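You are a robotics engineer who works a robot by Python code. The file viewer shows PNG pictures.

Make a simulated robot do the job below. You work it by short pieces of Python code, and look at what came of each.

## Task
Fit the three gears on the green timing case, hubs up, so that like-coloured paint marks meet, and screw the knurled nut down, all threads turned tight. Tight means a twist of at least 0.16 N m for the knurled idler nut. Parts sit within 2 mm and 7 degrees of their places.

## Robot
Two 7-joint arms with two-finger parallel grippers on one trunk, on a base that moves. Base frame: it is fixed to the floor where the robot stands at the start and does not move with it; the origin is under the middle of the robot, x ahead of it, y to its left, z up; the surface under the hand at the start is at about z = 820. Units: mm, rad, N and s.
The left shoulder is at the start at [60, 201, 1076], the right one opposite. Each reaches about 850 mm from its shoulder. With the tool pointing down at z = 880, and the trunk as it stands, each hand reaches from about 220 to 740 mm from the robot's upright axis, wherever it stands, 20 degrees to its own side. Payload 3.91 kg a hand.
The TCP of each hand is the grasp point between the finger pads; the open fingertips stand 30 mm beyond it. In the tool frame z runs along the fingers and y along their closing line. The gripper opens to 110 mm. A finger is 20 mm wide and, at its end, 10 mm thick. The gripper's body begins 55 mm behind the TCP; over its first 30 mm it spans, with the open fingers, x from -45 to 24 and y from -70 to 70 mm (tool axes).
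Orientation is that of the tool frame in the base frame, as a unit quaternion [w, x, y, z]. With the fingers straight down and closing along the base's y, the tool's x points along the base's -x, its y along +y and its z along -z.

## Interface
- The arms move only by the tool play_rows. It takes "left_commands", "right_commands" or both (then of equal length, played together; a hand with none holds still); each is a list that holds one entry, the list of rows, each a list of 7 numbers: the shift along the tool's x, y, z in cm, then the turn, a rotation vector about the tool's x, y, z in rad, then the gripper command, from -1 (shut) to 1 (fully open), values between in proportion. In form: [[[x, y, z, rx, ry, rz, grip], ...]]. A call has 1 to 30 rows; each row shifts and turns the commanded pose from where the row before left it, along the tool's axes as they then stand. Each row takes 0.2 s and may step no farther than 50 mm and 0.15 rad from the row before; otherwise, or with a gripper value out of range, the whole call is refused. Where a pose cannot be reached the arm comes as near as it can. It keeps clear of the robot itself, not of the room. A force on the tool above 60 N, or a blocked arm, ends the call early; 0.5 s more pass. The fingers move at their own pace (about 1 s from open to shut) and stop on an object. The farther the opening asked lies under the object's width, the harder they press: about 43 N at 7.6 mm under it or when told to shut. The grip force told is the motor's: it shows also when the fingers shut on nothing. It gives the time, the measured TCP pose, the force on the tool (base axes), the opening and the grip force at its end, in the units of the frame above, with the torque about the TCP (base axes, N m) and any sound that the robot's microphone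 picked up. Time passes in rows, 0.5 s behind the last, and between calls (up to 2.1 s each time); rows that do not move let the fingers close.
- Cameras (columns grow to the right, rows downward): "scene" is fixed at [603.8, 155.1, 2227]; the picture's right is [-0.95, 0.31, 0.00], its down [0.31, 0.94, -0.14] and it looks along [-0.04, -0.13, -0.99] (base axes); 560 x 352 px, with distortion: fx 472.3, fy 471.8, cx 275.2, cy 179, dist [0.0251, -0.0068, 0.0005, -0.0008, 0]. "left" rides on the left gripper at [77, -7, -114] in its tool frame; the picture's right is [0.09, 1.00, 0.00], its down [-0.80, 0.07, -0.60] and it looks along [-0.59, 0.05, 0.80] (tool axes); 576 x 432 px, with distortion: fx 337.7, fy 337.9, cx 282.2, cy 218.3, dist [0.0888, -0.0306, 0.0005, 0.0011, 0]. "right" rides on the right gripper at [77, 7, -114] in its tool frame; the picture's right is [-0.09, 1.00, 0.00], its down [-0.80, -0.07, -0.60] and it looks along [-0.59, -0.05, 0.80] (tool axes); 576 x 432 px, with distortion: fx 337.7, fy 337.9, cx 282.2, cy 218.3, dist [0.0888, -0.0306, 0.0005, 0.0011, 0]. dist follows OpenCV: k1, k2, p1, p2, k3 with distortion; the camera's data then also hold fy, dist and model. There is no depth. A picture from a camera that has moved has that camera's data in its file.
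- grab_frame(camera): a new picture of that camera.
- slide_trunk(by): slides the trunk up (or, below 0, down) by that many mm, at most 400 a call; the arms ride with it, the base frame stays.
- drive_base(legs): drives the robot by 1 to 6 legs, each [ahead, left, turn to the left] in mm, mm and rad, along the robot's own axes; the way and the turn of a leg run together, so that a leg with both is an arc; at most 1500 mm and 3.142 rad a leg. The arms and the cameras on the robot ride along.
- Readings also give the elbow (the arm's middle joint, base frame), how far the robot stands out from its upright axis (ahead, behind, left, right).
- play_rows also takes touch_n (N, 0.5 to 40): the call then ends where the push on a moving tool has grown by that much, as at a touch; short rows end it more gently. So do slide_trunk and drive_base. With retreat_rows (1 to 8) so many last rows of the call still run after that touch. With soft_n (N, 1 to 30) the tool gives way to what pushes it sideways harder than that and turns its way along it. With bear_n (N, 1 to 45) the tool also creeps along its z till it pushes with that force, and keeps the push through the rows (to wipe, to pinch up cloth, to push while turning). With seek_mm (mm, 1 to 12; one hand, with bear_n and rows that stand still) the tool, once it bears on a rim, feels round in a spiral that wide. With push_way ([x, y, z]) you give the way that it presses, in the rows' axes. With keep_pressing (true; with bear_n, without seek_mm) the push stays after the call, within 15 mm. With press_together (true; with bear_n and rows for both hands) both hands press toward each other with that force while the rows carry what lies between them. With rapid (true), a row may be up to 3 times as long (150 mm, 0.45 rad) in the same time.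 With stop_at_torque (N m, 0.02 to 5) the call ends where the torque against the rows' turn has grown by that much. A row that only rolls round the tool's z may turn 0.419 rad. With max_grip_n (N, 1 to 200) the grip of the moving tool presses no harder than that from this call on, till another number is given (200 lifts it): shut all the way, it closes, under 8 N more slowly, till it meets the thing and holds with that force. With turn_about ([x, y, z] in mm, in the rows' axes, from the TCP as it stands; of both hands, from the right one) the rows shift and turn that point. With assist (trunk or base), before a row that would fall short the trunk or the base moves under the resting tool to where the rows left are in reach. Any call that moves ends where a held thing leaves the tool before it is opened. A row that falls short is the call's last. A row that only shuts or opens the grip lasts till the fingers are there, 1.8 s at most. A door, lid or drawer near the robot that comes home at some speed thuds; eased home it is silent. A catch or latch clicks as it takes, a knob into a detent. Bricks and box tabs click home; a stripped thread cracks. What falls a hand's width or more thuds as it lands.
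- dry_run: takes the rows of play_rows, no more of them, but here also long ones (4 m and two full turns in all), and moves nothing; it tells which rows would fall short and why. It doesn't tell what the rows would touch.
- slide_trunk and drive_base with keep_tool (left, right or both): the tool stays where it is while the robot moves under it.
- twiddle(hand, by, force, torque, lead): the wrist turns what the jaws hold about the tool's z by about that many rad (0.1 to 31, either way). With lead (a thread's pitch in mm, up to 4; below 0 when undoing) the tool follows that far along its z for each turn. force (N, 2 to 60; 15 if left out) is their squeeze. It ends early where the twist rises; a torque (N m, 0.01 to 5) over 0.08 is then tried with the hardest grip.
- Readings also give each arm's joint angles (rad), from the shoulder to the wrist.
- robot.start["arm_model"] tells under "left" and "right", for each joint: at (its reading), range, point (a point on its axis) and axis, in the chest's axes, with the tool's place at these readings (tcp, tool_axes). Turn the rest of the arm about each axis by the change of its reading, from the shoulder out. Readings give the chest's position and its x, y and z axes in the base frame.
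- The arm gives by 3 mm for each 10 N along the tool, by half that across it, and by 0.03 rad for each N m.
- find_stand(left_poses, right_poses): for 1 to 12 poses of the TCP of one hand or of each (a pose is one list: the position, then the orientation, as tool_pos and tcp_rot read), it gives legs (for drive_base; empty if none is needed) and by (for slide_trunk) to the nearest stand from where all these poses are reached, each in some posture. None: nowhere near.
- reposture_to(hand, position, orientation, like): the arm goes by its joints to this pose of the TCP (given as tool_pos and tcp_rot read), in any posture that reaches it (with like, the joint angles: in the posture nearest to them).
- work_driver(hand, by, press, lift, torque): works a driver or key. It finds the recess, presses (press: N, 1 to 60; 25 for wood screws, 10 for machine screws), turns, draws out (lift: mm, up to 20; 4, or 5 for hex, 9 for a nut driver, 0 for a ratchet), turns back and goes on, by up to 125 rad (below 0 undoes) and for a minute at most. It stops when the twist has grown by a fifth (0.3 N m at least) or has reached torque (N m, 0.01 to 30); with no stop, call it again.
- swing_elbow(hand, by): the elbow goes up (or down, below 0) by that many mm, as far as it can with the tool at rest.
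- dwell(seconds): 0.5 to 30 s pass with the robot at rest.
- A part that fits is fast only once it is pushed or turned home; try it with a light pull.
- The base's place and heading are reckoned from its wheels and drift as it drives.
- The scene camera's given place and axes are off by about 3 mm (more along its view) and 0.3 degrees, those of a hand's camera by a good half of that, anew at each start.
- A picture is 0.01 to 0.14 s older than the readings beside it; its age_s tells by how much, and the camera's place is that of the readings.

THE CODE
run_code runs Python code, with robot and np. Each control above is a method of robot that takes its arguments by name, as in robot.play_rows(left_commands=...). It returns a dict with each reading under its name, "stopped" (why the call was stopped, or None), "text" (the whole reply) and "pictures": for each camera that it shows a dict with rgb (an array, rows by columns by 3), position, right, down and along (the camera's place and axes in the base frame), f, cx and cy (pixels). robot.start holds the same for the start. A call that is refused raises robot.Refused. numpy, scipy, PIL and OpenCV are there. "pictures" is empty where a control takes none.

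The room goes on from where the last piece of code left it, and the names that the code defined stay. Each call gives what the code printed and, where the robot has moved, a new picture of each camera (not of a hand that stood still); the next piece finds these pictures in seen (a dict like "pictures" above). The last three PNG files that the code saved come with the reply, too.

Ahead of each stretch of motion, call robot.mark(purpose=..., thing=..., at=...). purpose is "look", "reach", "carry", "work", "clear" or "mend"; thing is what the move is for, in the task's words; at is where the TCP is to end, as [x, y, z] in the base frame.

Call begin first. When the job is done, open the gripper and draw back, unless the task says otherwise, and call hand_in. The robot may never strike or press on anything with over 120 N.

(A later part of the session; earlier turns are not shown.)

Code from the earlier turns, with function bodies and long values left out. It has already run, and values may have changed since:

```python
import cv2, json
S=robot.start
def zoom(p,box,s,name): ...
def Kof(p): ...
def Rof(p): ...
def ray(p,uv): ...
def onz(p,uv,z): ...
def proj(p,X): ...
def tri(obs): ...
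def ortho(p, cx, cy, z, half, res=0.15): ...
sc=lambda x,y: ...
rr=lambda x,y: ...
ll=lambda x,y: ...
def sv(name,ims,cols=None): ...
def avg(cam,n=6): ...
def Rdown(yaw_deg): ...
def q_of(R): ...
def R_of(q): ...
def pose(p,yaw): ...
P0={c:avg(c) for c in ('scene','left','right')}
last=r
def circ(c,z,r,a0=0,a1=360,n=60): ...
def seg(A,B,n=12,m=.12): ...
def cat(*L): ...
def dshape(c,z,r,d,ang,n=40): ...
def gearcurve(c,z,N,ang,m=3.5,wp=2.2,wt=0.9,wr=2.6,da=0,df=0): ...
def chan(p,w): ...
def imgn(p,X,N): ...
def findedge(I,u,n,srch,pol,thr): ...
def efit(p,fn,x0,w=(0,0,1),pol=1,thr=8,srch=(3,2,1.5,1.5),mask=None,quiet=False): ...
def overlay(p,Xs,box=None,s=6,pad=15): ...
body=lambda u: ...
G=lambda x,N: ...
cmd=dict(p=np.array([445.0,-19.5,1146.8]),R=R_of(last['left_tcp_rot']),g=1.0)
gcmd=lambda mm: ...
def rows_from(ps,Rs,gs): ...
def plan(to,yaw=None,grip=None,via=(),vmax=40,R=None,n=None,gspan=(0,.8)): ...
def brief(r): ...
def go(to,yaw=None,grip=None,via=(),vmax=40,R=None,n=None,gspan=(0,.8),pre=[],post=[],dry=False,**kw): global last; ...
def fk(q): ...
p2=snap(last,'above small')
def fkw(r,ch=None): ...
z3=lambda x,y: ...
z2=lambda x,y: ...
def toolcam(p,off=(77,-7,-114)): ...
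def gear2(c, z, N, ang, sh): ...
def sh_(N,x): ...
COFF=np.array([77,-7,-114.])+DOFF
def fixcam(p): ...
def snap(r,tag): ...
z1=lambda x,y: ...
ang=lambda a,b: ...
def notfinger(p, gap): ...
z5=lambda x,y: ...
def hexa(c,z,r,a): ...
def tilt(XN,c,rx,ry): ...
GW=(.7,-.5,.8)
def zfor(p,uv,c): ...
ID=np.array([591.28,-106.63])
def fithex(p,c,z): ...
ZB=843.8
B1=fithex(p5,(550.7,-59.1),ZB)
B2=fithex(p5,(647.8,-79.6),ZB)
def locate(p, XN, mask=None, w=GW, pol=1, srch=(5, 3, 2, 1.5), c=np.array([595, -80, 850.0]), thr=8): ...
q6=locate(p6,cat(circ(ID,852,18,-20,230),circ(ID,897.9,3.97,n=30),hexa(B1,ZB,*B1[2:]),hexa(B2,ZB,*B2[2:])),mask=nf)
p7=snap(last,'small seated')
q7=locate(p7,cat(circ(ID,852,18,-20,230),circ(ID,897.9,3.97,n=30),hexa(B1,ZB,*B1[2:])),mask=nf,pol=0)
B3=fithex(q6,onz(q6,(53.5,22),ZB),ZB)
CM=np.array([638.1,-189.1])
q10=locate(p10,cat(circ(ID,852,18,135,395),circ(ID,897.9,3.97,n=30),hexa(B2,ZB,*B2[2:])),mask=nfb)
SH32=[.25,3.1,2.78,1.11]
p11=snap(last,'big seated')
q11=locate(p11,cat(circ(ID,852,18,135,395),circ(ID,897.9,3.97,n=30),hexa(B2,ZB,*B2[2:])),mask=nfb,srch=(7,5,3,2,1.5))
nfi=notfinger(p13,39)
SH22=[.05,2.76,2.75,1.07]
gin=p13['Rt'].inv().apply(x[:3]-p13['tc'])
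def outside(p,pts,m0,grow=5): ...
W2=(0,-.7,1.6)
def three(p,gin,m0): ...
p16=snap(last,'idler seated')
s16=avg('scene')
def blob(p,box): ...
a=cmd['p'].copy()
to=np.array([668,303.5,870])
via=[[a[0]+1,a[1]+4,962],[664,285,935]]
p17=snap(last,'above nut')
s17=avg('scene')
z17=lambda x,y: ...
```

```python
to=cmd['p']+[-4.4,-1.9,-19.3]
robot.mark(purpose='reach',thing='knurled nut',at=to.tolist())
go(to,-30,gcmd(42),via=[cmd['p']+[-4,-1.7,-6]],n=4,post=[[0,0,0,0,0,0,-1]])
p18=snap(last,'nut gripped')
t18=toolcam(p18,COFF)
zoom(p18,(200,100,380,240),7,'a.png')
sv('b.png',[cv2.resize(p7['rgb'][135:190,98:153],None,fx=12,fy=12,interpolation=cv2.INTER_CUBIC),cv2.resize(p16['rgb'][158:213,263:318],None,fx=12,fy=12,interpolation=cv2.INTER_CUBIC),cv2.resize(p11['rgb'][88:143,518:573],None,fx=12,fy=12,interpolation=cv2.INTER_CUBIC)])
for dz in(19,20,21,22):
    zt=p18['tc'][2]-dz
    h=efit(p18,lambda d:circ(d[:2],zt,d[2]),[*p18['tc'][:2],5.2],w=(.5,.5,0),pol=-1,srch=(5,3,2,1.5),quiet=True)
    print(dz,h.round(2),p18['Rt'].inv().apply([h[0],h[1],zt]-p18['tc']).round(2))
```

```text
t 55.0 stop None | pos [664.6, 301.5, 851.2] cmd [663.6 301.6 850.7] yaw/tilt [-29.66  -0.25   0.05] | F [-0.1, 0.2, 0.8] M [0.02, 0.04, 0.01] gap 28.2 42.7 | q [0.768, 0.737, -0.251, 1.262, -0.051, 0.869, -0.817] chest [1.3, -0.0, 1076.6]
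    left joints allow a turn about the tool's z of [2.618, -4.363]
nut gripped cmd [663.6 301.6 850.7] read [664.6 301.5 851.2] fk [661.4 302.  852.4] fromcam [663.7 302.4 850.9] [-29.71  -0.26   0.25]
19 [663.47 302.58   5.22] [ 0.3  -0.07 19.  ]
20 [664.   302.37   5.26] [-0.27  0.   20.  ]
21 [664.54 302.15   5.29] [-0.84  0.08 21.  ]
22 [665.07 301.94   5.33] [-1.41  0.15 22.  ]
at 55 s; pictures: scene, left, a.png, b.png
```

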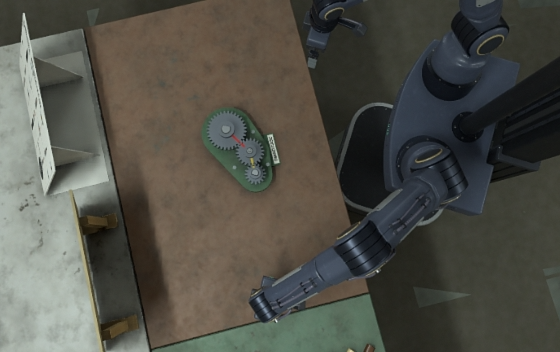

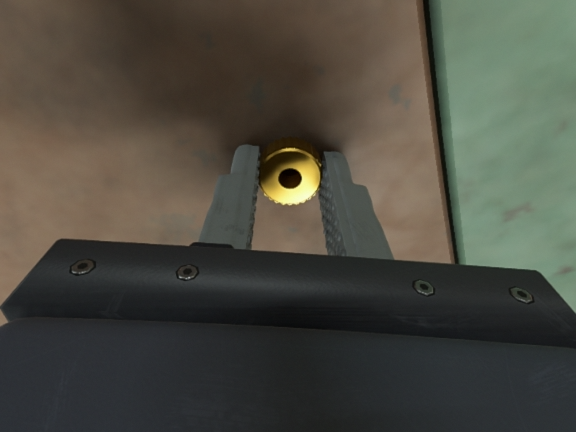

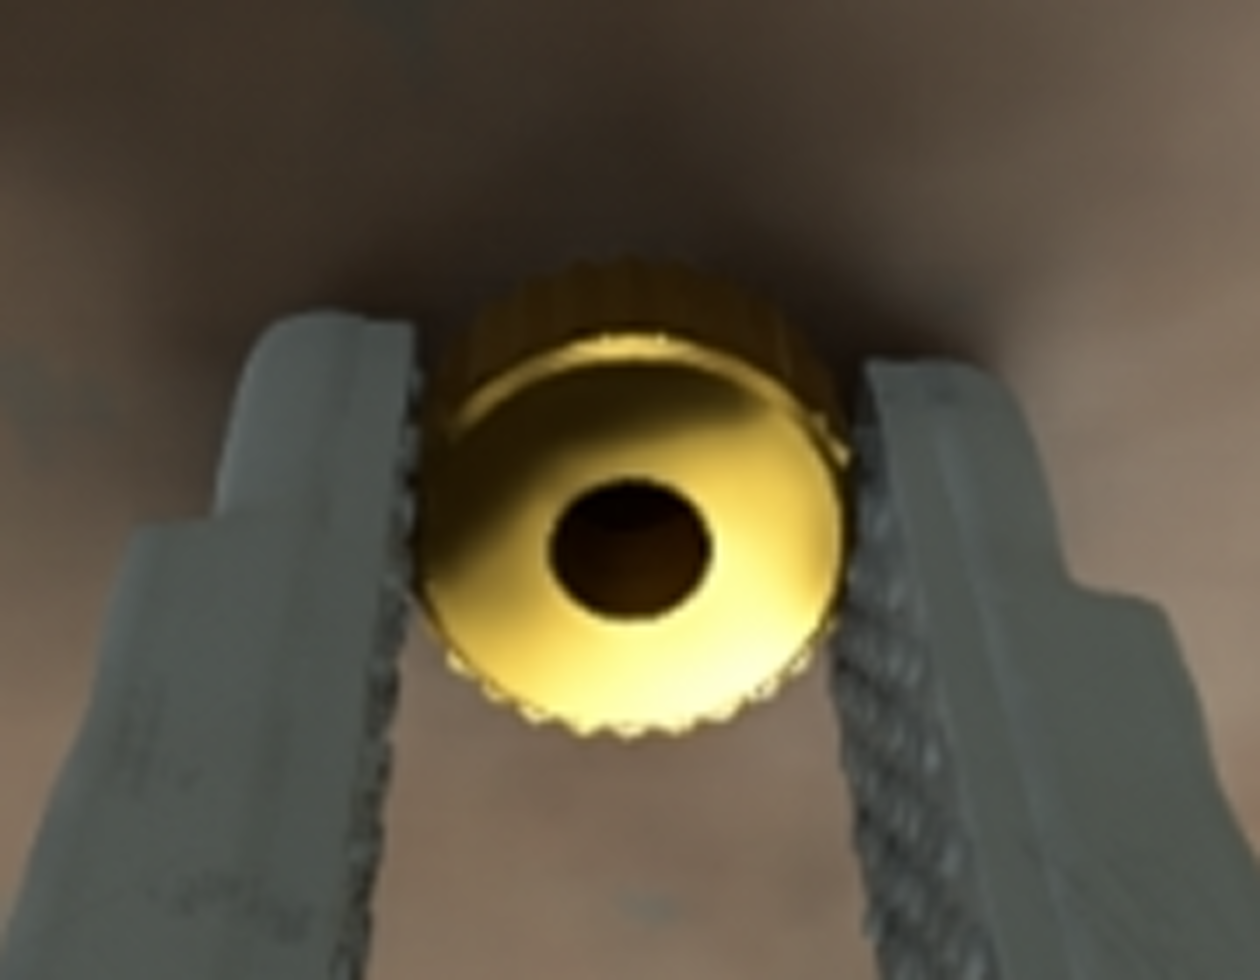

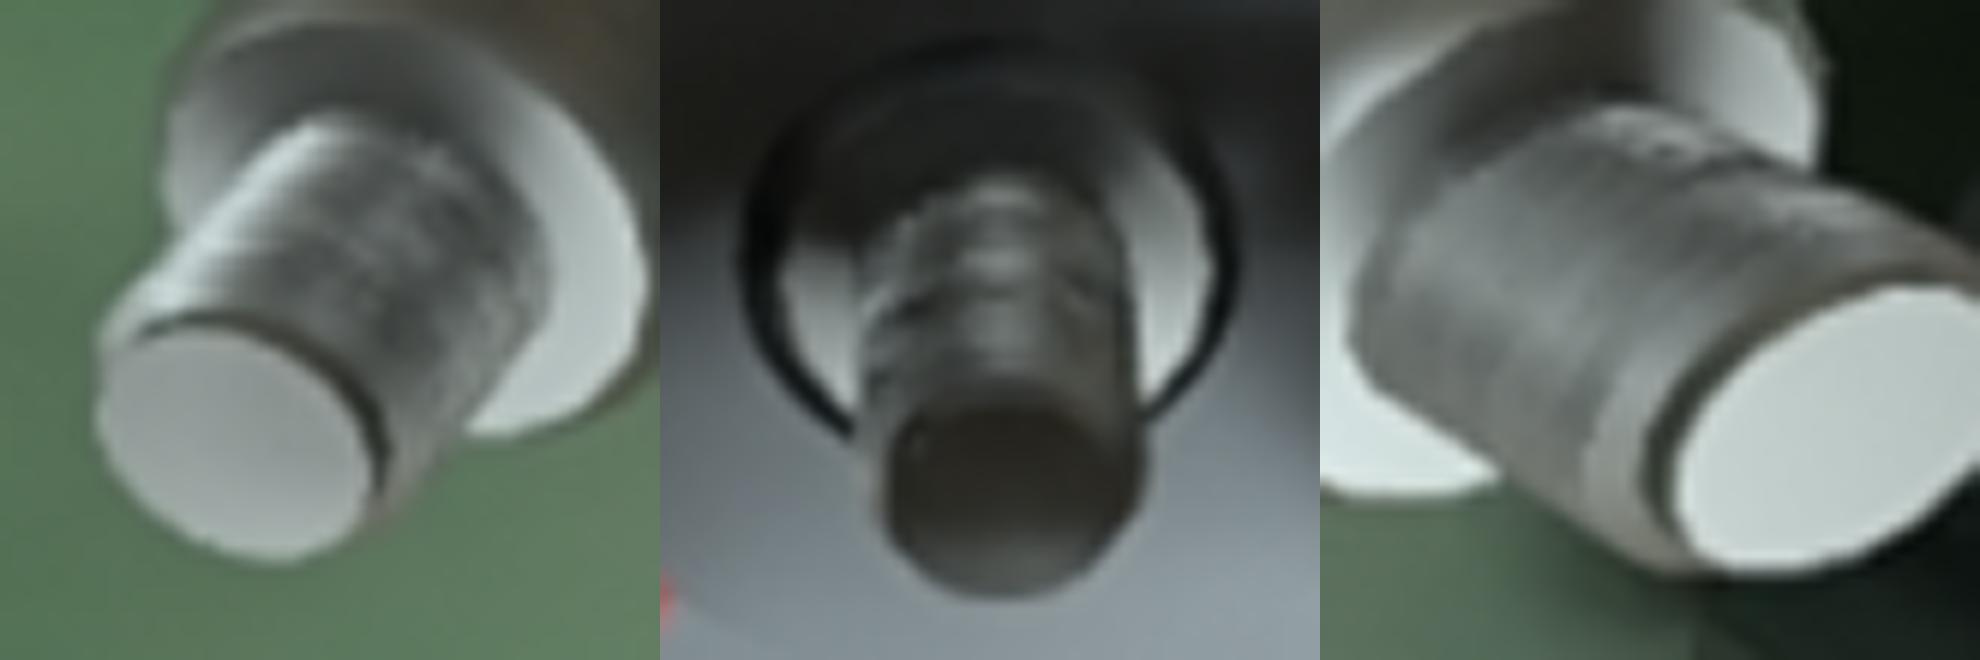

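```python
a=cmd['p'].copy(); to=np.array([591.3,-107.0,934]); via=[[a[0],a[1],950],[591.3,-100,975],[591.3,-107,962]]
rows,ps,_,_=plan(to,-30,via=via,vmax=38); print(ps[-9:].round())
robot.mark(purpose='carry',thing='knurled nut',at=to.tolist())
go(to,-30,via=via,vmax=38)
p19=snap(last,'nut over stud')
nfn=notfinger(p19,30)
def loc2(p,m0):
    g=p['tc']+p['Rt'].apply([0,0,20])
    mo=outside(p,np.vstack([circ(g,g[2],15.5)[0],circ(g,g[2]-12,15.5)[0],circ(ID,882,19.5)[0]]),m0)
    q=locate(p,cat(dshape((594.9,-40.1),886.2,9.03,5.86,57.3),hexa(B1,ZB,*B1[2:]),hexa(B3,ZB,6.15,B3[3]),hexa(B3,ZB,6.15,B3[3])),mask=mo,srch=(4,3,2,1.5))
    ig=efit(q,lambda x:gear2(x[:2],x[2],22,x[3],sh_(22,SH22)),[*ID,866,86.6],w=W2,thr=4,mask=mo)
    return q,ig
q19,ig=loc2(p19,nfn)
zt=q19['tc'][2]-20
h=efit(q19,lambda d:circ(d[:2],zt,d[2]),[*q19['tc'][:2],5.2],w=(.5,.5,-.5),pol=-1)
print('nut off',ID-h[:2])
zoom(p19,(180,50,420,250),6,'a.png')
```

```text
[[ 614.   27.  967.]
 [ 608.   -6.  969.]
 [ 603.  -37.  970.]
 [ 598.  -65.  971.]
 [ 593.  -90.  971.]
 [ 591. -106.  963.]
 [ 591. -107.  947.]
 [ 591. -107.  937.]
 [ 591. -107.  934.]]
t 59.7 stop None | pos [591.6, -106.9, 938.2] cmd [ 591.3 -107.   934. ] yaw/tilt [-29.66  -0.05  -0.25] | F [0.2, -0.5, -0.7] M [0.01, 0.0, 0.02] gap 28.1 43.0 | q [-0.096, 0.738, -0.225, 1.431, -0.237, 0.969, 0.152] chest [2.5, -1.0, 1075.9]
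    left joints allow a turn about the tool's z of [3.491, -3.665]
nut over stud cmd [ 591.3 -107.   934. ] read [ 591.6 -106.9  938.2] fk [ 590.7 -106.2  937.9] fromcam [ 591.1 -107.1  935.9] [-29.81   0.02  -0.18]
fit [-0.35 -0.96 -0.45 -0.12] n 125 / 132 mad 0.09
tcp by case [ 591.46 -106.11  936.33] cmd [ 591.3 -107.   934. ]
fit [ 591.38 -107.03  865.34   86.54] n 131 / 220 mad 0.09
fit [ 591.67 -106.29    5.28] n 60 / 60 mad 0.08
nut off [-0.39334518 -0.33671938]
at 60 s; pictures: scene, left, a.png
```

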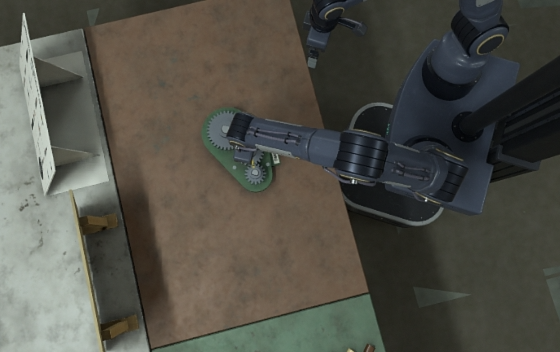

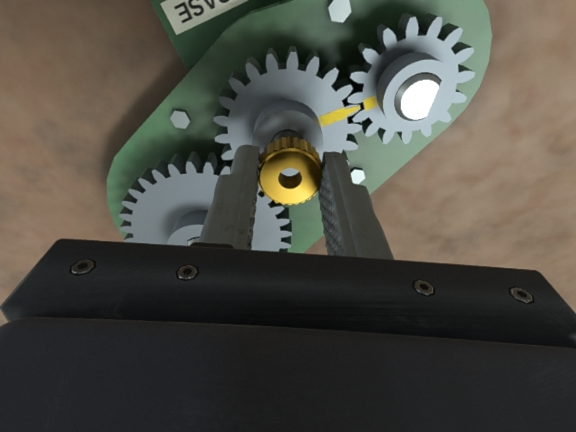

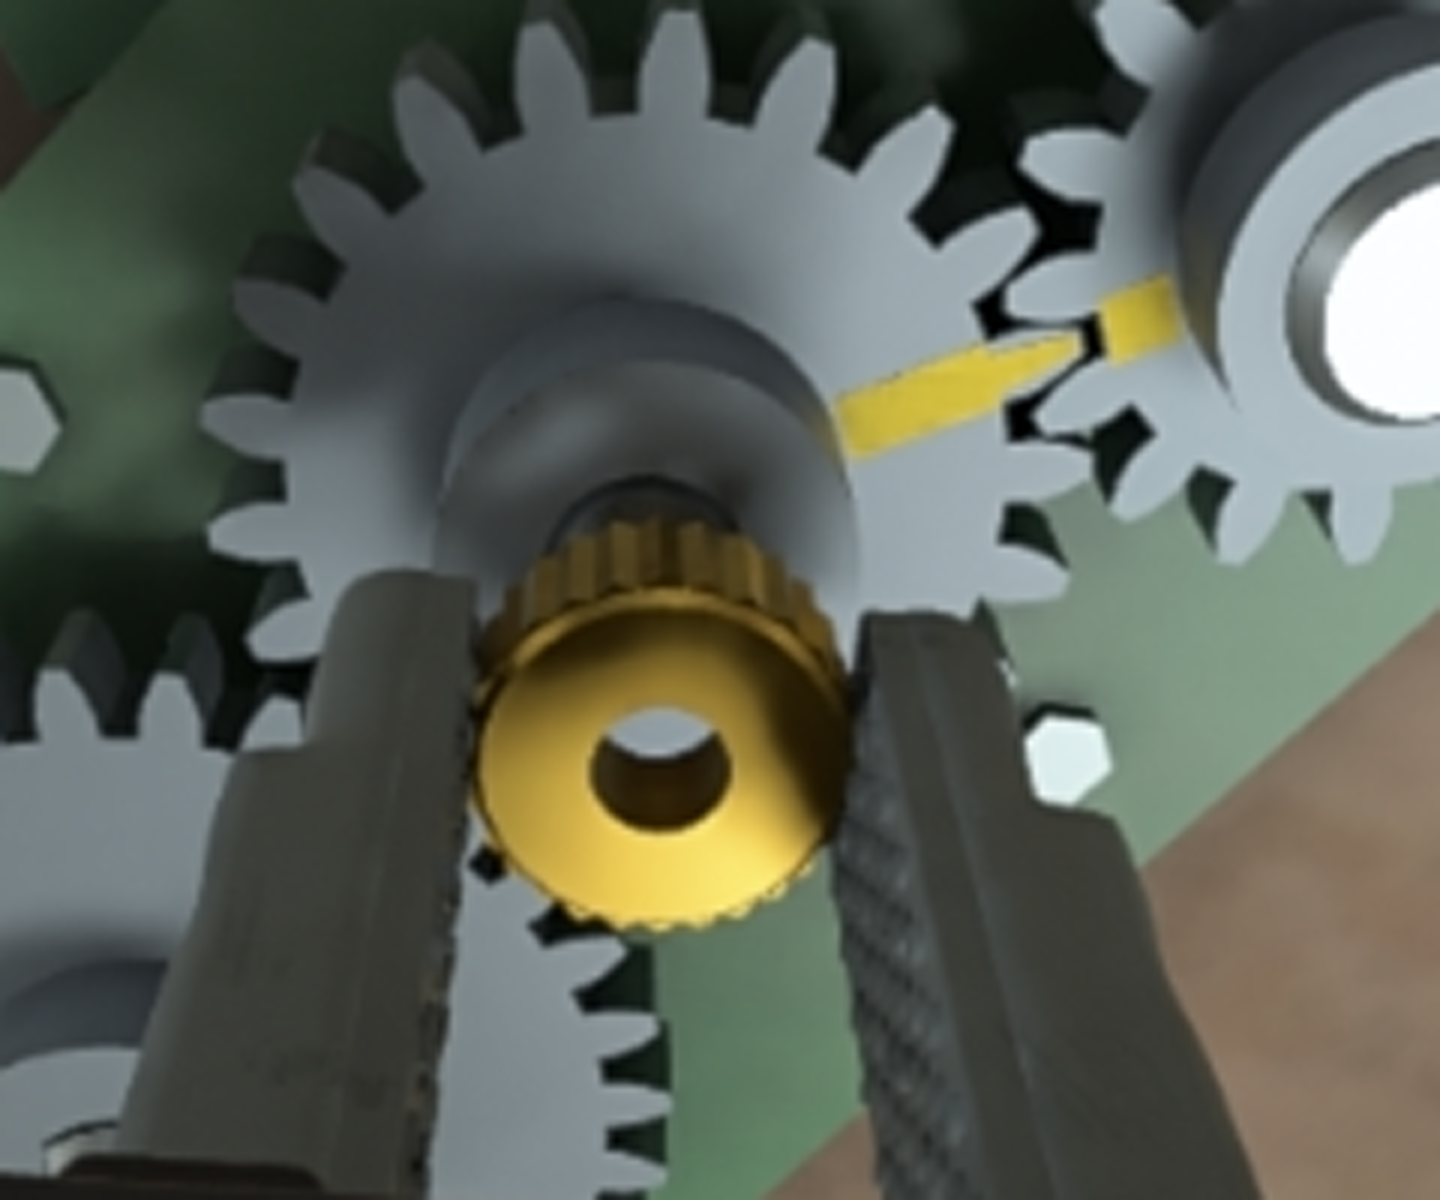

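```python
a=cmd['p']+[-0.25,-0.25,0]
ps=[a+[0,0,-d] for d in np.arange(1.5,19,1.5)]
robot.mark(purpose='carry',thing='knurled nut',at=[591,-107,925])
r=robot.play_rows(left_commands=[rows_from(ps,[cmd['R']]*len(ps),[-1]*len(ps))],touch_n=5); last=r; brief(r)
p20=snap(last,'nut on stud')
q20,ig=loc2(p20,nfn)
zt=q20['tc'][2]-20
h=efit(q20,lambda d:circ(d[:2],zt,d[2]),[*q20['tc'][:2],5.2],w=(.5,.5,-.5),pol=-1)
print('nut off',ID-h[:2],'nut bottom',zt-12)
zoom(p20,(180,50,420,250),6,'a.png')
```

```text
t 62.6 stop stopped in row 12 (left hand): the force on the tool changed by as much as was asked; the commanded pose now lies on the row's line, as far along as the tool got | pos [592.7, -107.6, 921.6] cmd [ 591.3 -107.   934. ] yaw/tilt [-29.66  -0.08  -0.14] | F [0.6, -0.7, -0.7] M [0.02, -0.03, -0.03] gap 28.1 42.9 | q [-0.087, 0.764, -0.227, 1.438, -0.237, 0.934, 0.154] chest [2.5, -1.1, 1075.8]
    left joints allow a turn about the tool's z of [3.491, -3.665]
    stopped in row 12 (left hand) the force on the tool changed by as much as was asked; the commanded pose now lies on the row's line, as far along as the tool got
nut on stud cmd [ 591.3 -107.   934. ] read [ 592.7 -107.6  921.6] fk [ 591.  -106.4  922.7] fromcam [ 590.7 -107.6  921.1] [-29.76  -0.09  -0.29]
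fit [-0.67 -0.99 -0.05 -0.01] n 127 / 132 mad 0.08
tcp by case [ 591.36 -106.62  921.12] cmd [ 591.3 -107.   934. ]
fit [ 591.44 -106.95  865.37   86.55] n 131 / 220 mad 0.08
fit [ 591.35 -106.78    5.36] n 52 / 60 mad 0.22
nut off [-0.06983622  0.14531076] nut bottom 889.116408829817
at 63 s; pictures: scene, left, a.png
```

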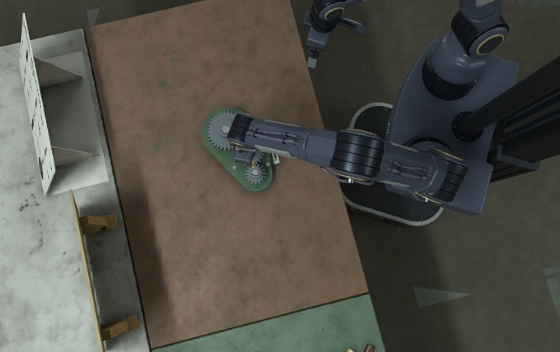

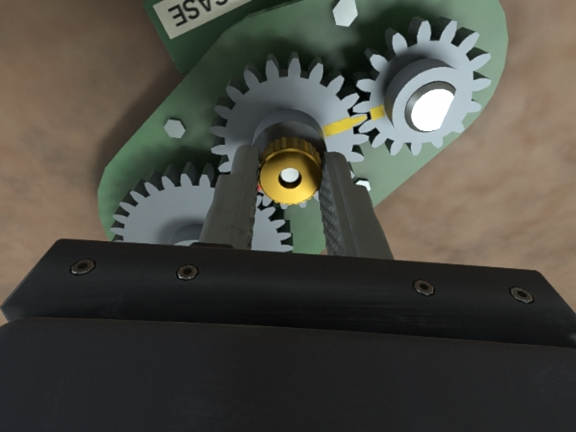

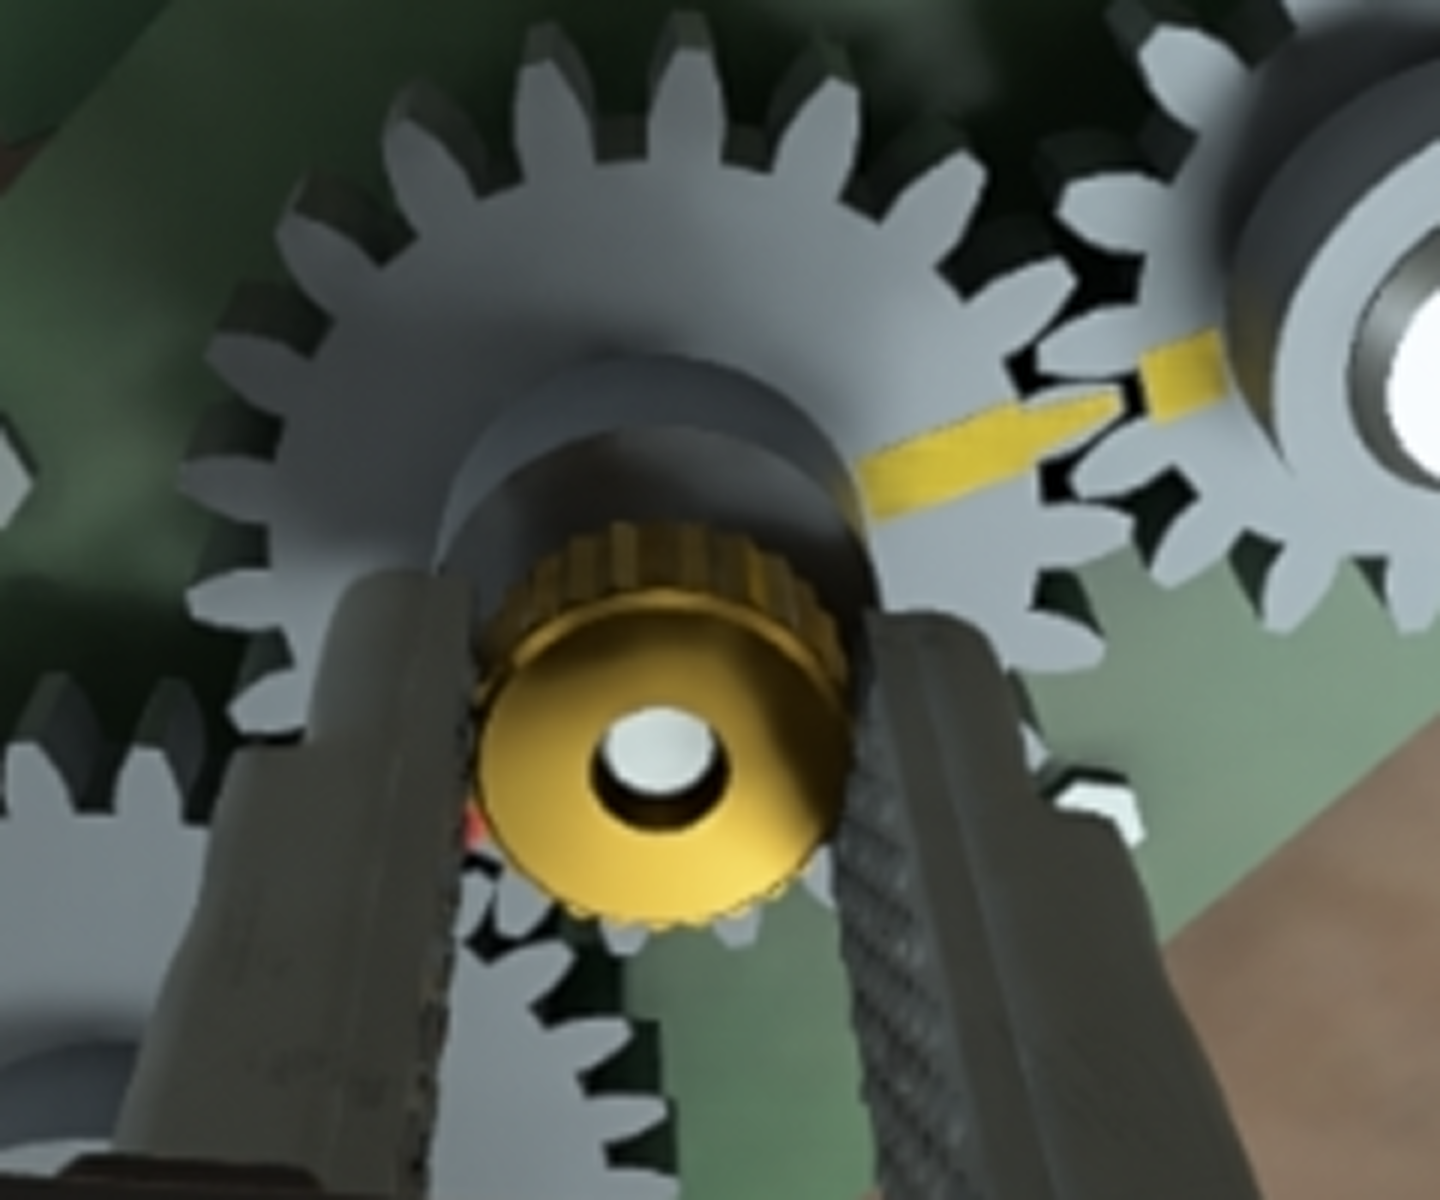

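```python
robot.mark(purpose='work',thing='knurled nut',at=[591.3,-106.7,914.5])
r=robot.twiddle(hand='left',by=12.6,force=15,torque=0.26,lead=1.5); last=r; print(r['text'])
p21=snap(last,'nut 2 turns')
zoom(p21,(130,0,480,250),5,'a.png')
```

```text
clock: 94.7
left_tool_pos: [590.9, -106.7, 919.3]
left_tcp_rot: [0.0, 0.278, 0.961, -0.002]
left_ft_force: [-0.1, 0.6, -0.5]
left_mean force: [-0.34, -0.25, -0.03]
left_moment: [-0.01, -0.04, 0.02]
left_finger_gap: 44.8
left_finger_force: 0.1
left_joint angles: [-0.091, 0.77, -0.237, 1.44, -0.227, 0.929, 0.098]
left_elbow: [392.5, 49.5, 1312.0]
right_tool_pos: [341.4, -285.9, 1094.1]
right_tcp_rot: [-0.001, 0.298, 0.955, 0.0]
right_ft_force: [0.0, 1.0, -0.4]
right_mean force: [-0.05, -0.2, -0.1]
right_moment: [-0.01, 0.06, 0.02]
right_finger_gap: 110.1
right_finger_force: 0.1
right_joint angles: [-0.599, 0.51, -0.087, 1.527, -0.271, 1.295, 0.618]
right_elbow: [39.2, -287.5, 1384.3]
trunk travel left (down, up): [-520.0, 70.0]
robot x, y, heading: [-4.3, 0.1, -0.606]
stands out: [592.0, 287.0, 321.0, 297.0]
chest position: [2.4, -1.0, 1075.9]
chest axes: [[0.8218, -0.5698, -0.0022], [0.5698, 0.8218, -0.0004], [0.0021, -0.0009, 1.0]]
fingers rolled: 12.601
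strokes: 6
nut 2 turns cmd [ 591.3 -107.   934. ] read [ 590.9 -106.7  919.3] fk [ 590.2 -105.9  919.8] fromcam [ 589.7 -106.3  918.7] [-32.37   0.24  -0.14]
at 95 s; pictures: scene, left, a.png
```

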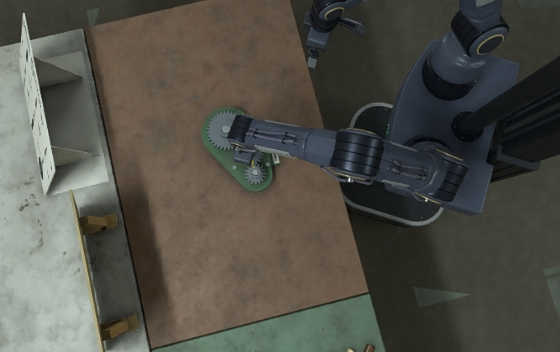

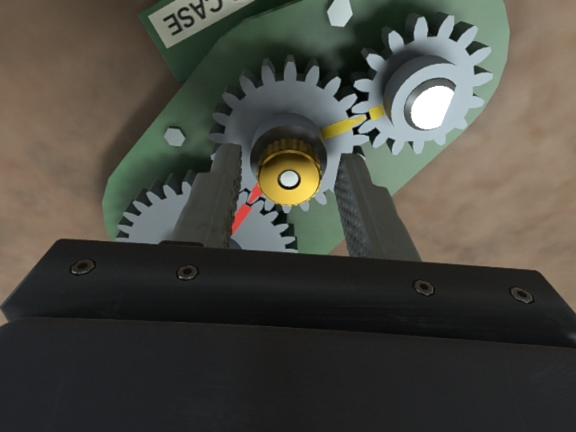

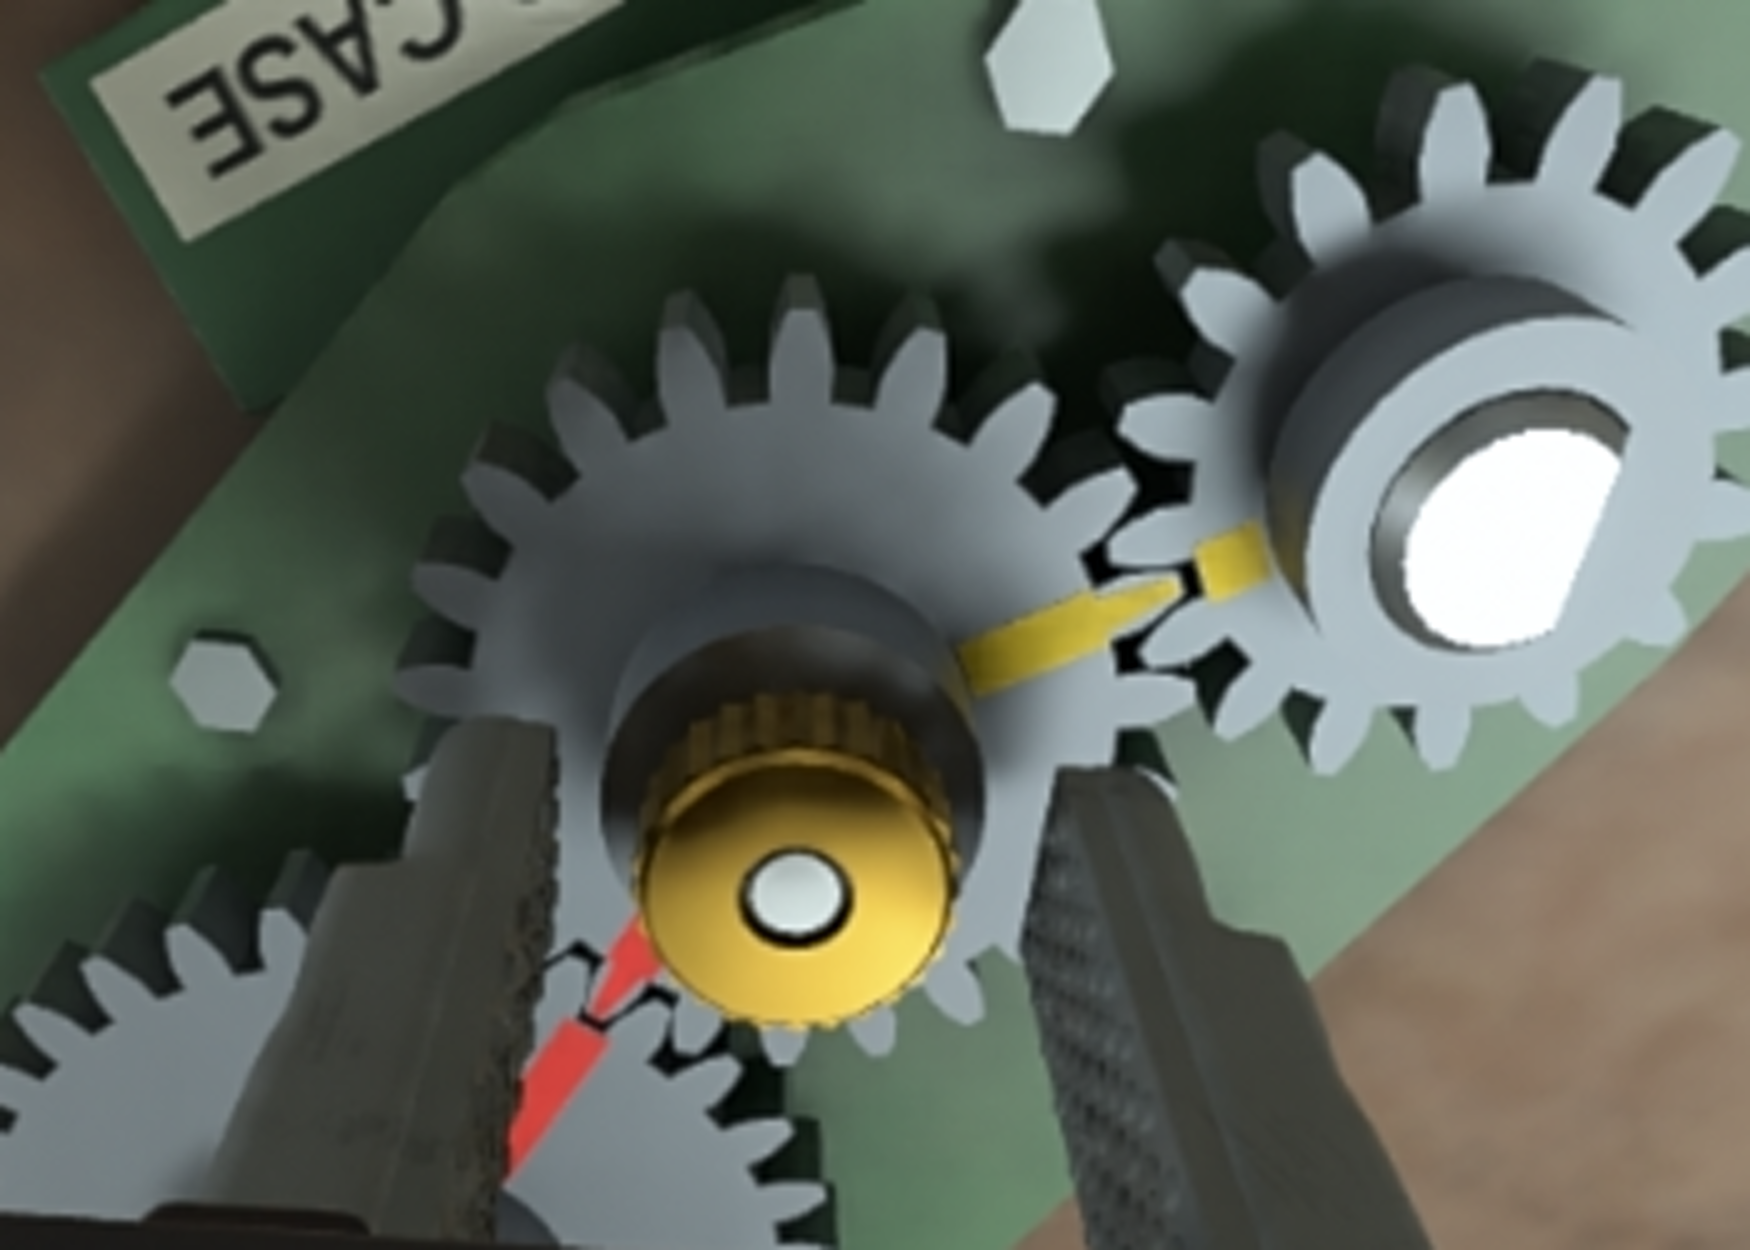

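```python
nfo=notfinger(p21,45)
q21,ig=loc2(p21,nfo)
h=efit(q21,lambda d:circ(ID,d[0],d[1]),[898.2,5.2],w=(1,0,-1),pol=-1); print('nut top',h[0])
robot.mark(purpose='work',thing='knurled nut',at=[591.3,-106.7,914.5])
r=robot.twiddle(hand='left',by=20,force=15,torque=0.26,lead=1.5); last=r; brief(r); print([l for l in r['text'].split('\n') if l.split(':')[0] not in S])
p22=snap(last,'nut tight')
zoom(p22,(130,0,480,250),5,'a.png')
```

```text
fit [-1.26 -0.18  0.31 -0.08] n 127 / 132 mad 0.11
tcp by case [ 591.   -106.12  918.38] cmd [ 591.3 -107.   934. ]
fit [ 591.49 -107.04  865.25   86.6 ] n 138 / 220 mad 0.12
fit [898.81   5.04] n 60 / 60 mad 0.25
nut top 898.811791042408
t 139.8 stop the twist at the wrist rose to the torque asked for | pos [591.6, -106.8, 915.8] cmd [ 591.3 -107.   934. ] yaw/tilt [30.13  0.35 -0.45] | F [0.3, 0.7, 0.3] M [-0.02, -0.02, 0.01] gap 44.3 0.1 | q [-0.243, 0.819, -0.492, 1.438, 0.017, 0.911, 1.019] chest [2.4, -1.1, 1075.9]
    left_mean force [-0.06, -0.22, -0.35]
    right_mean force [-0.12, -0.03, 0.04]
    fingers rolled 13.509
    strokes 8
['left_mean force: [-0.06, -0.22, -0.35]', 'right_mean force: [-0.12, -0.03, 0.04]', 'fingers rolled: 13.509', 'strokes: 8']
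nut tight cmd [ 591.3 -107.   934. ] read [ 591.6 -106.8  915.8] fk [ 590.2 -106.8  916.8] fromcam [ 591.1 -106.6  916.2] [30.16  0.4  -0.5 ]
at 140 s; pictures: scene, left, a.png
```

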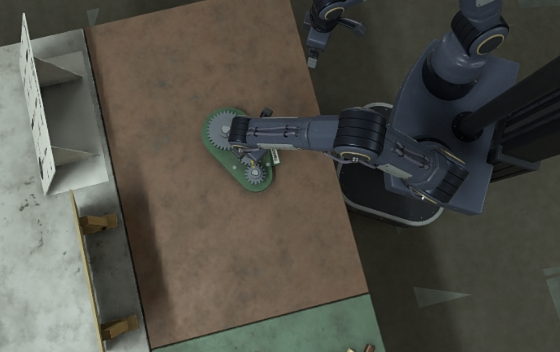

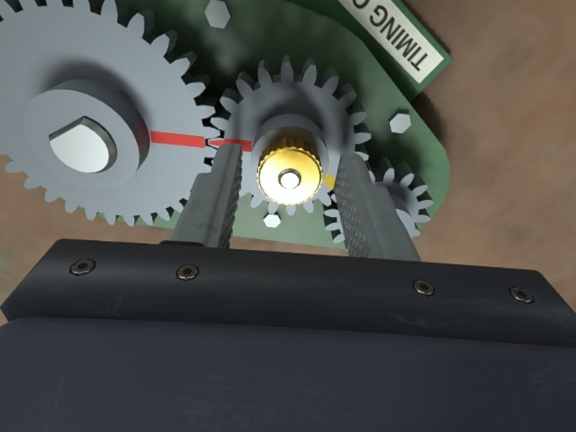

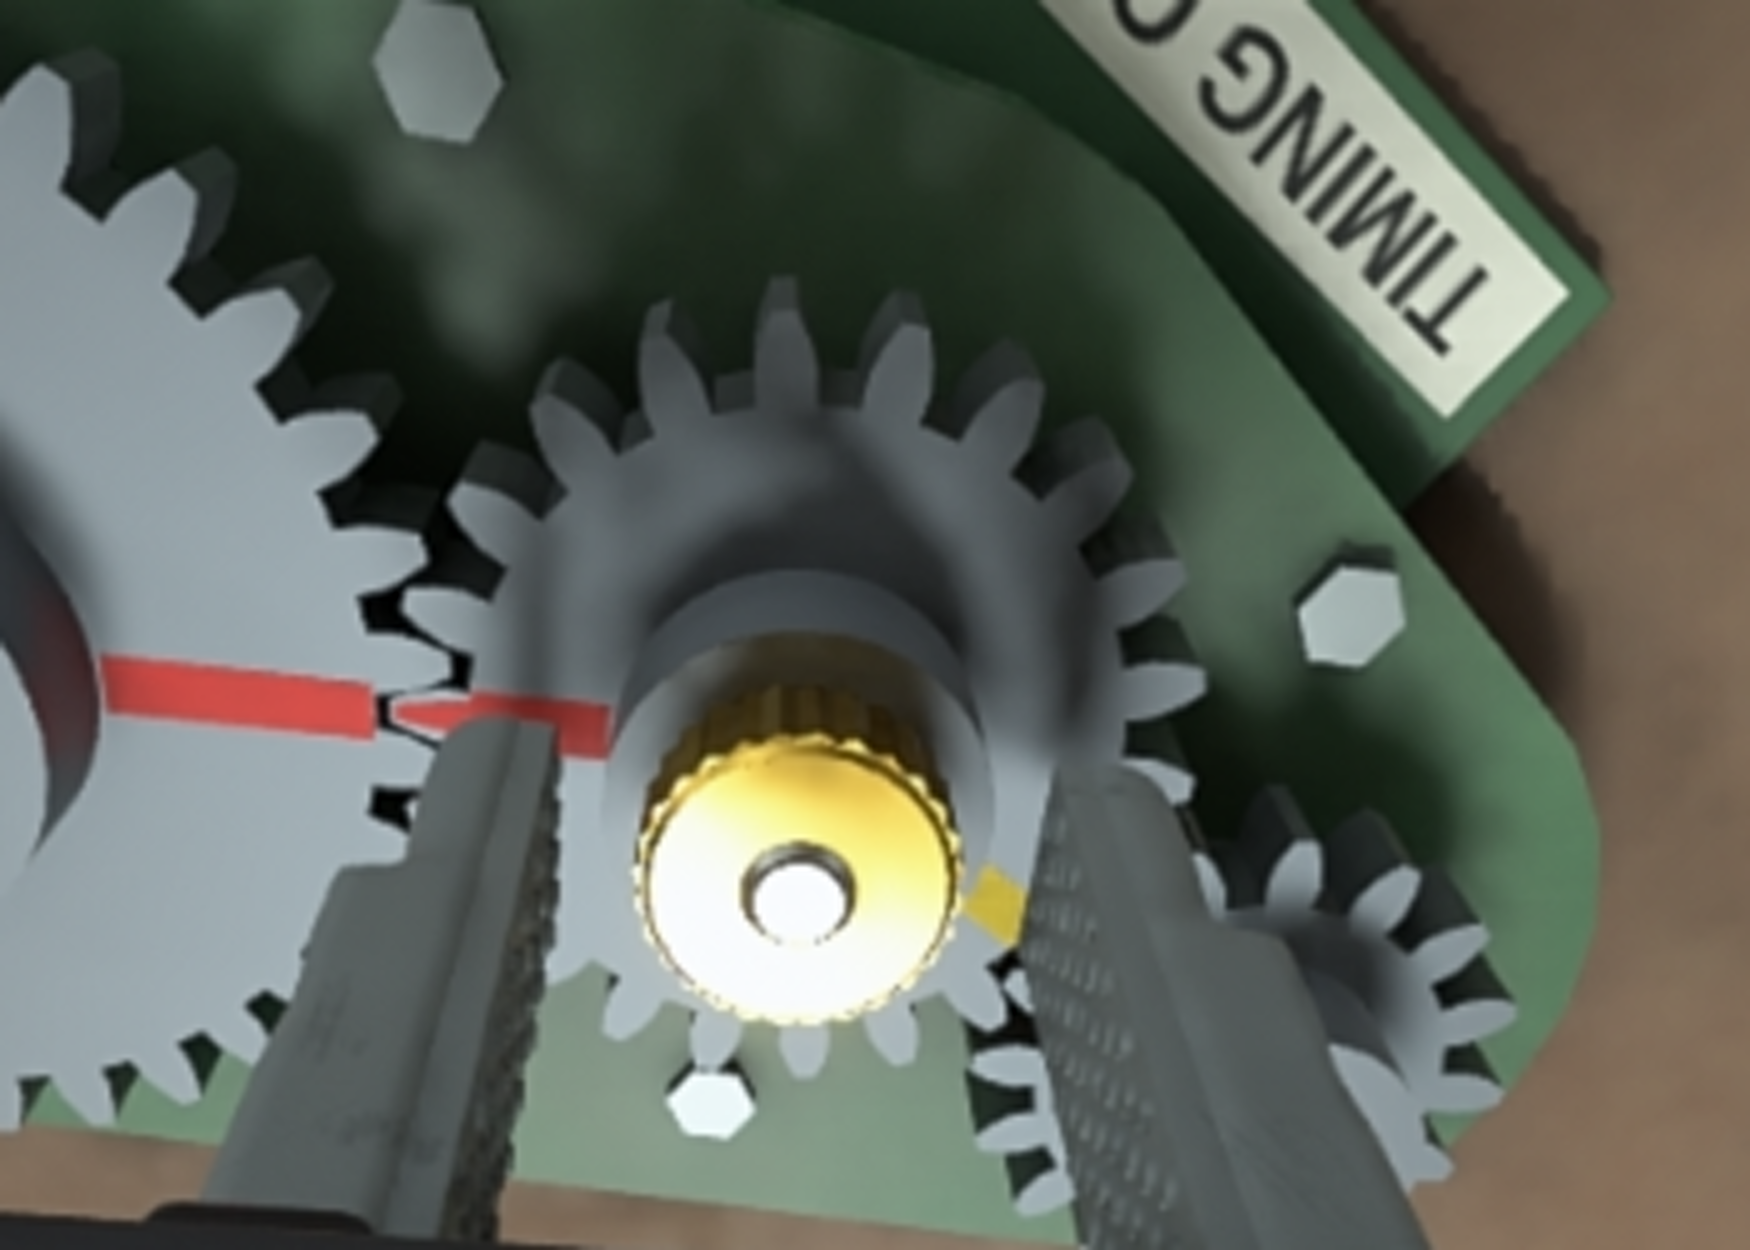

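```python
q22=locate(p22,cat(hexa(B1,ZB,*B1[2:]),hexa(B2,ZB,*B2[2:]),hexa(B3,ZB,6.15,B3[3])),mask=nfo,srch=(4,3,2,1.5))
mo=outside(q22,np.vstack([circ(ID,895,15.5)[0],circ(ID,882,19.5)[0]]),nfo)
ig=efit(q22,lambda x:gear2(x[:2],x[2],22,x[3],sh_(22,SH22)),[*ID,866,86.6],w=W2,thr=4,mask=mo)
bg=efit(q22,lambda x:gear2(x[:2],x[2],32,x[3],sh_(32,SH32)),[*CM,866,125.2],w=W2,thr=4,mask=mo)
st=efit(q22,lambda d:circ(d[:2],897.9,3.97,110,310),ID,w=(0,0,1),srch=(1.5,1.2))
h=efit(q22,lambda d:circ(st,d[0],d[1]),[895,13.7],w=(.5,.5,0),pol=1,srch=(1.5,1.2,1))
print('nut top',h[0],'bottom',h[0]-12,'post shoulder 882.6')
sv('a.png',overlay(q22,cat(circ(st,894.6,13.7),circ(st,894.6,5.25,n=24),circ(st,883.4,15,130,290,20),circ(ig,882,19,110,310,30))[0],s=10))
```

```text
fit [-0.21  0.01  0.66 -0.05] n 67 / 72 mad 0.09
tcp by case [ 591.3  -106.57  915.52] cmd [ 591.3 -107.   934. ]
fit [ 591.43 -106.65  865.28   86.56] n 151 / 220 mad 0.13
fit [ 638.8  -189.62  864.77  125.19] n 162 / 320 mad 0.09
fit [ 591.19 -106.92] n 60 / 60 mad 0.09
fit [895.95  13.43] n 47 / 60 mad 0.11
nut top 895.9452201604241 bottom 883.9452201604241 post shoulder 882.6
at 140 s; pictures: a.png
```

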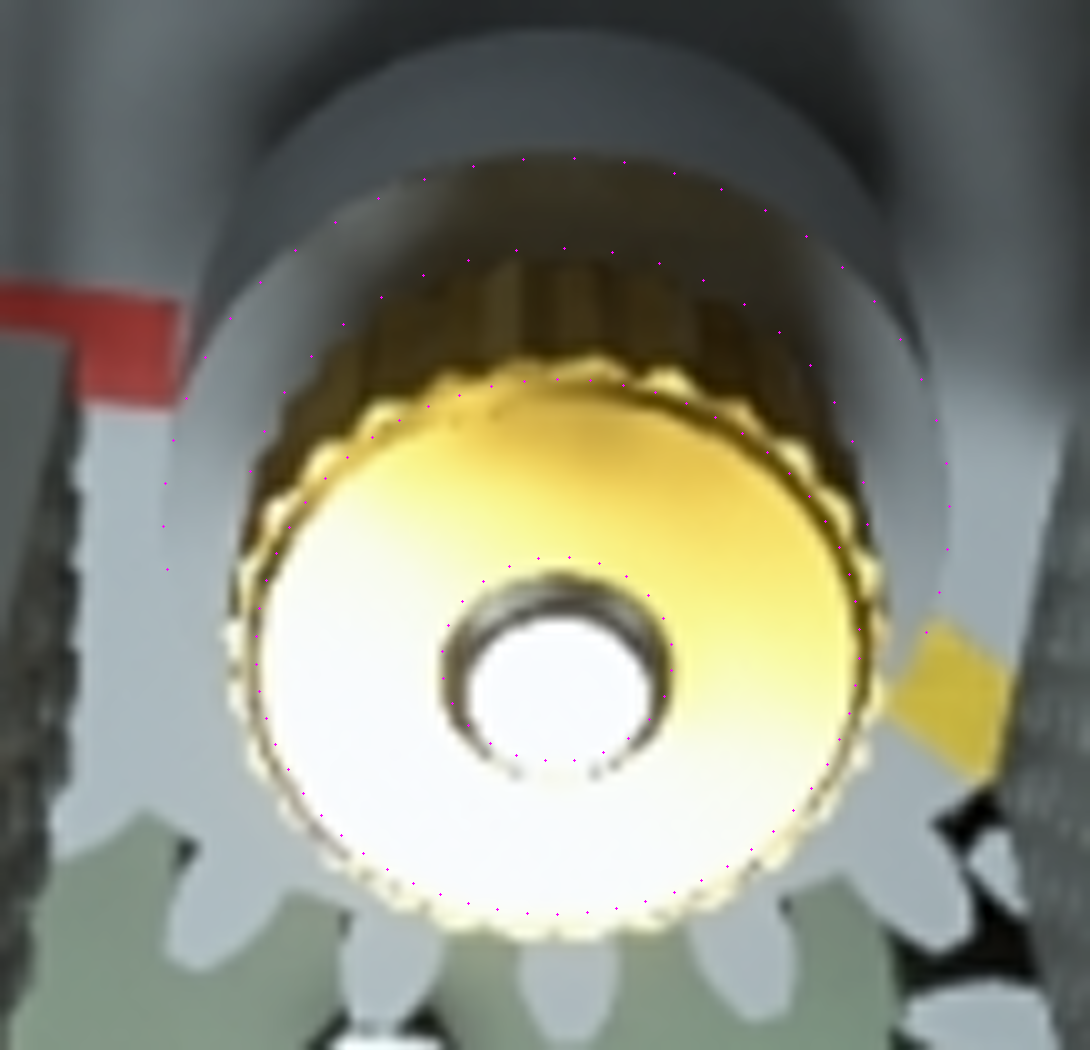

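```python
zt=q19['tc'][2]-20
h=efit(q19,lambda d:circ(d[:2],zt,d[2]),[*q19['tc'][:2],5.2],w=(.5,.5,-.5),pol=-1)
t=efit(q19,lambda t:circ(h,t[0],h[2],-70,10,20),[zt-12.5],w=(0,0,1)); print('nut thickness',zt-t[0])
for q,a0,a1 in((q6,20,110),(q7,10,120),(q10,-100,0),(q11,-110,-10)):
    s_=efit(q,lambda d:circ(d[:2],897.9,d[2]),[*ID,4],w=GW,quiet=True)
    z_=efit(q,lambda d:circ(s_,d[0],d[1],a0,a1+(90 if a0>0 else 0)) if a0>0 else circ(s_,d[0],d[1],a0-110,a1),[883,7.7],w=GW,quiet=True,thr=12,srch=(1.5,1.2,1))
    print('shoulder',z_.round(2))
print([k for k in last if 'sound' in k.lower() or 'hear' in k.lower()])
```

```text
fit [ 591.67 -106.29    5.28] n 60 / 60 mad 0.08
fit [904.63] n 20 / 20 mad 0.05
nut thickness 11.695981623158104
shoulder [882.8   7.8]
shoulder [882.77   7.76]
shoulder [882.73   7.77]
shoulder [882.79   7.75]
[]
at 140 s; pictures: none, as the robot has not moved
```

```python
for q,arc in((q20,(-130,70)),(q21,(0,360)),(q22,(70,350))):
    s_=efit(q,lambda d:circ(d[:2],897.9,d[2],*arc),[*ID,4],w=(0,0,1),srch=(1.5,1.2,1),quiet=True)
    o=efit(q,lambda d:circ(d[:2],897.9,d[2]),[*onz(q,proj(q,[*ID,{id(q20):901.3,id(q21):898.5,id(q22):895.6}[id(q)]]),897.9)[:2],13.5*{id(q20):1.025,id(q21):1.0,id(q22):.985}[id(q)]],w=(.6,.6,-.2),srch=(1.2,1,1),quiet=True)
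    v=s_[:2]-q['position'][:2]; D=np.linalg.norm(v); v/=D; H=q['position'][2]-897.9; dd=o[:2]-s_[:2]
    print(q['tag'],'stud',s_.round(2),'nut',o.round(2),'side off',(v[0]*dd[1]-v[1]*dd[0]).round(2),'nut top',(897.9+dd@v*H/(D+dd@v)).round(2))
zt=q19['tc'][2]-20
ims=[]
for dzs in ([],[1,11,12,13]):
    X=np.vstack([circ(h,zt,13.5)[0][:1]]+[circ(h,zt-d,15,110,190,9)[0] for d in dzs])
    ims.append(overlay(q19,X,box=(255,128,325,210),s=12))
sv('a.png',ims)
```

```text
nut on stud stud [ 591.22 -106.72    4.11] nut [ 593.21 -107.58   13.84] side off -0.02 nut top 901.65
nut 2 turns stud [ 591.3  -106.82    4.1 ] nut [ 591.65 -106.96   13.53] side off 0.02 nut top 898.55
nut tight stud [ 591.22 -106.91    4.01] nut [ 590.35 -107.61   13.24] side off -0.03 nut top 895.9
at 140 s; pictures: a.png
```

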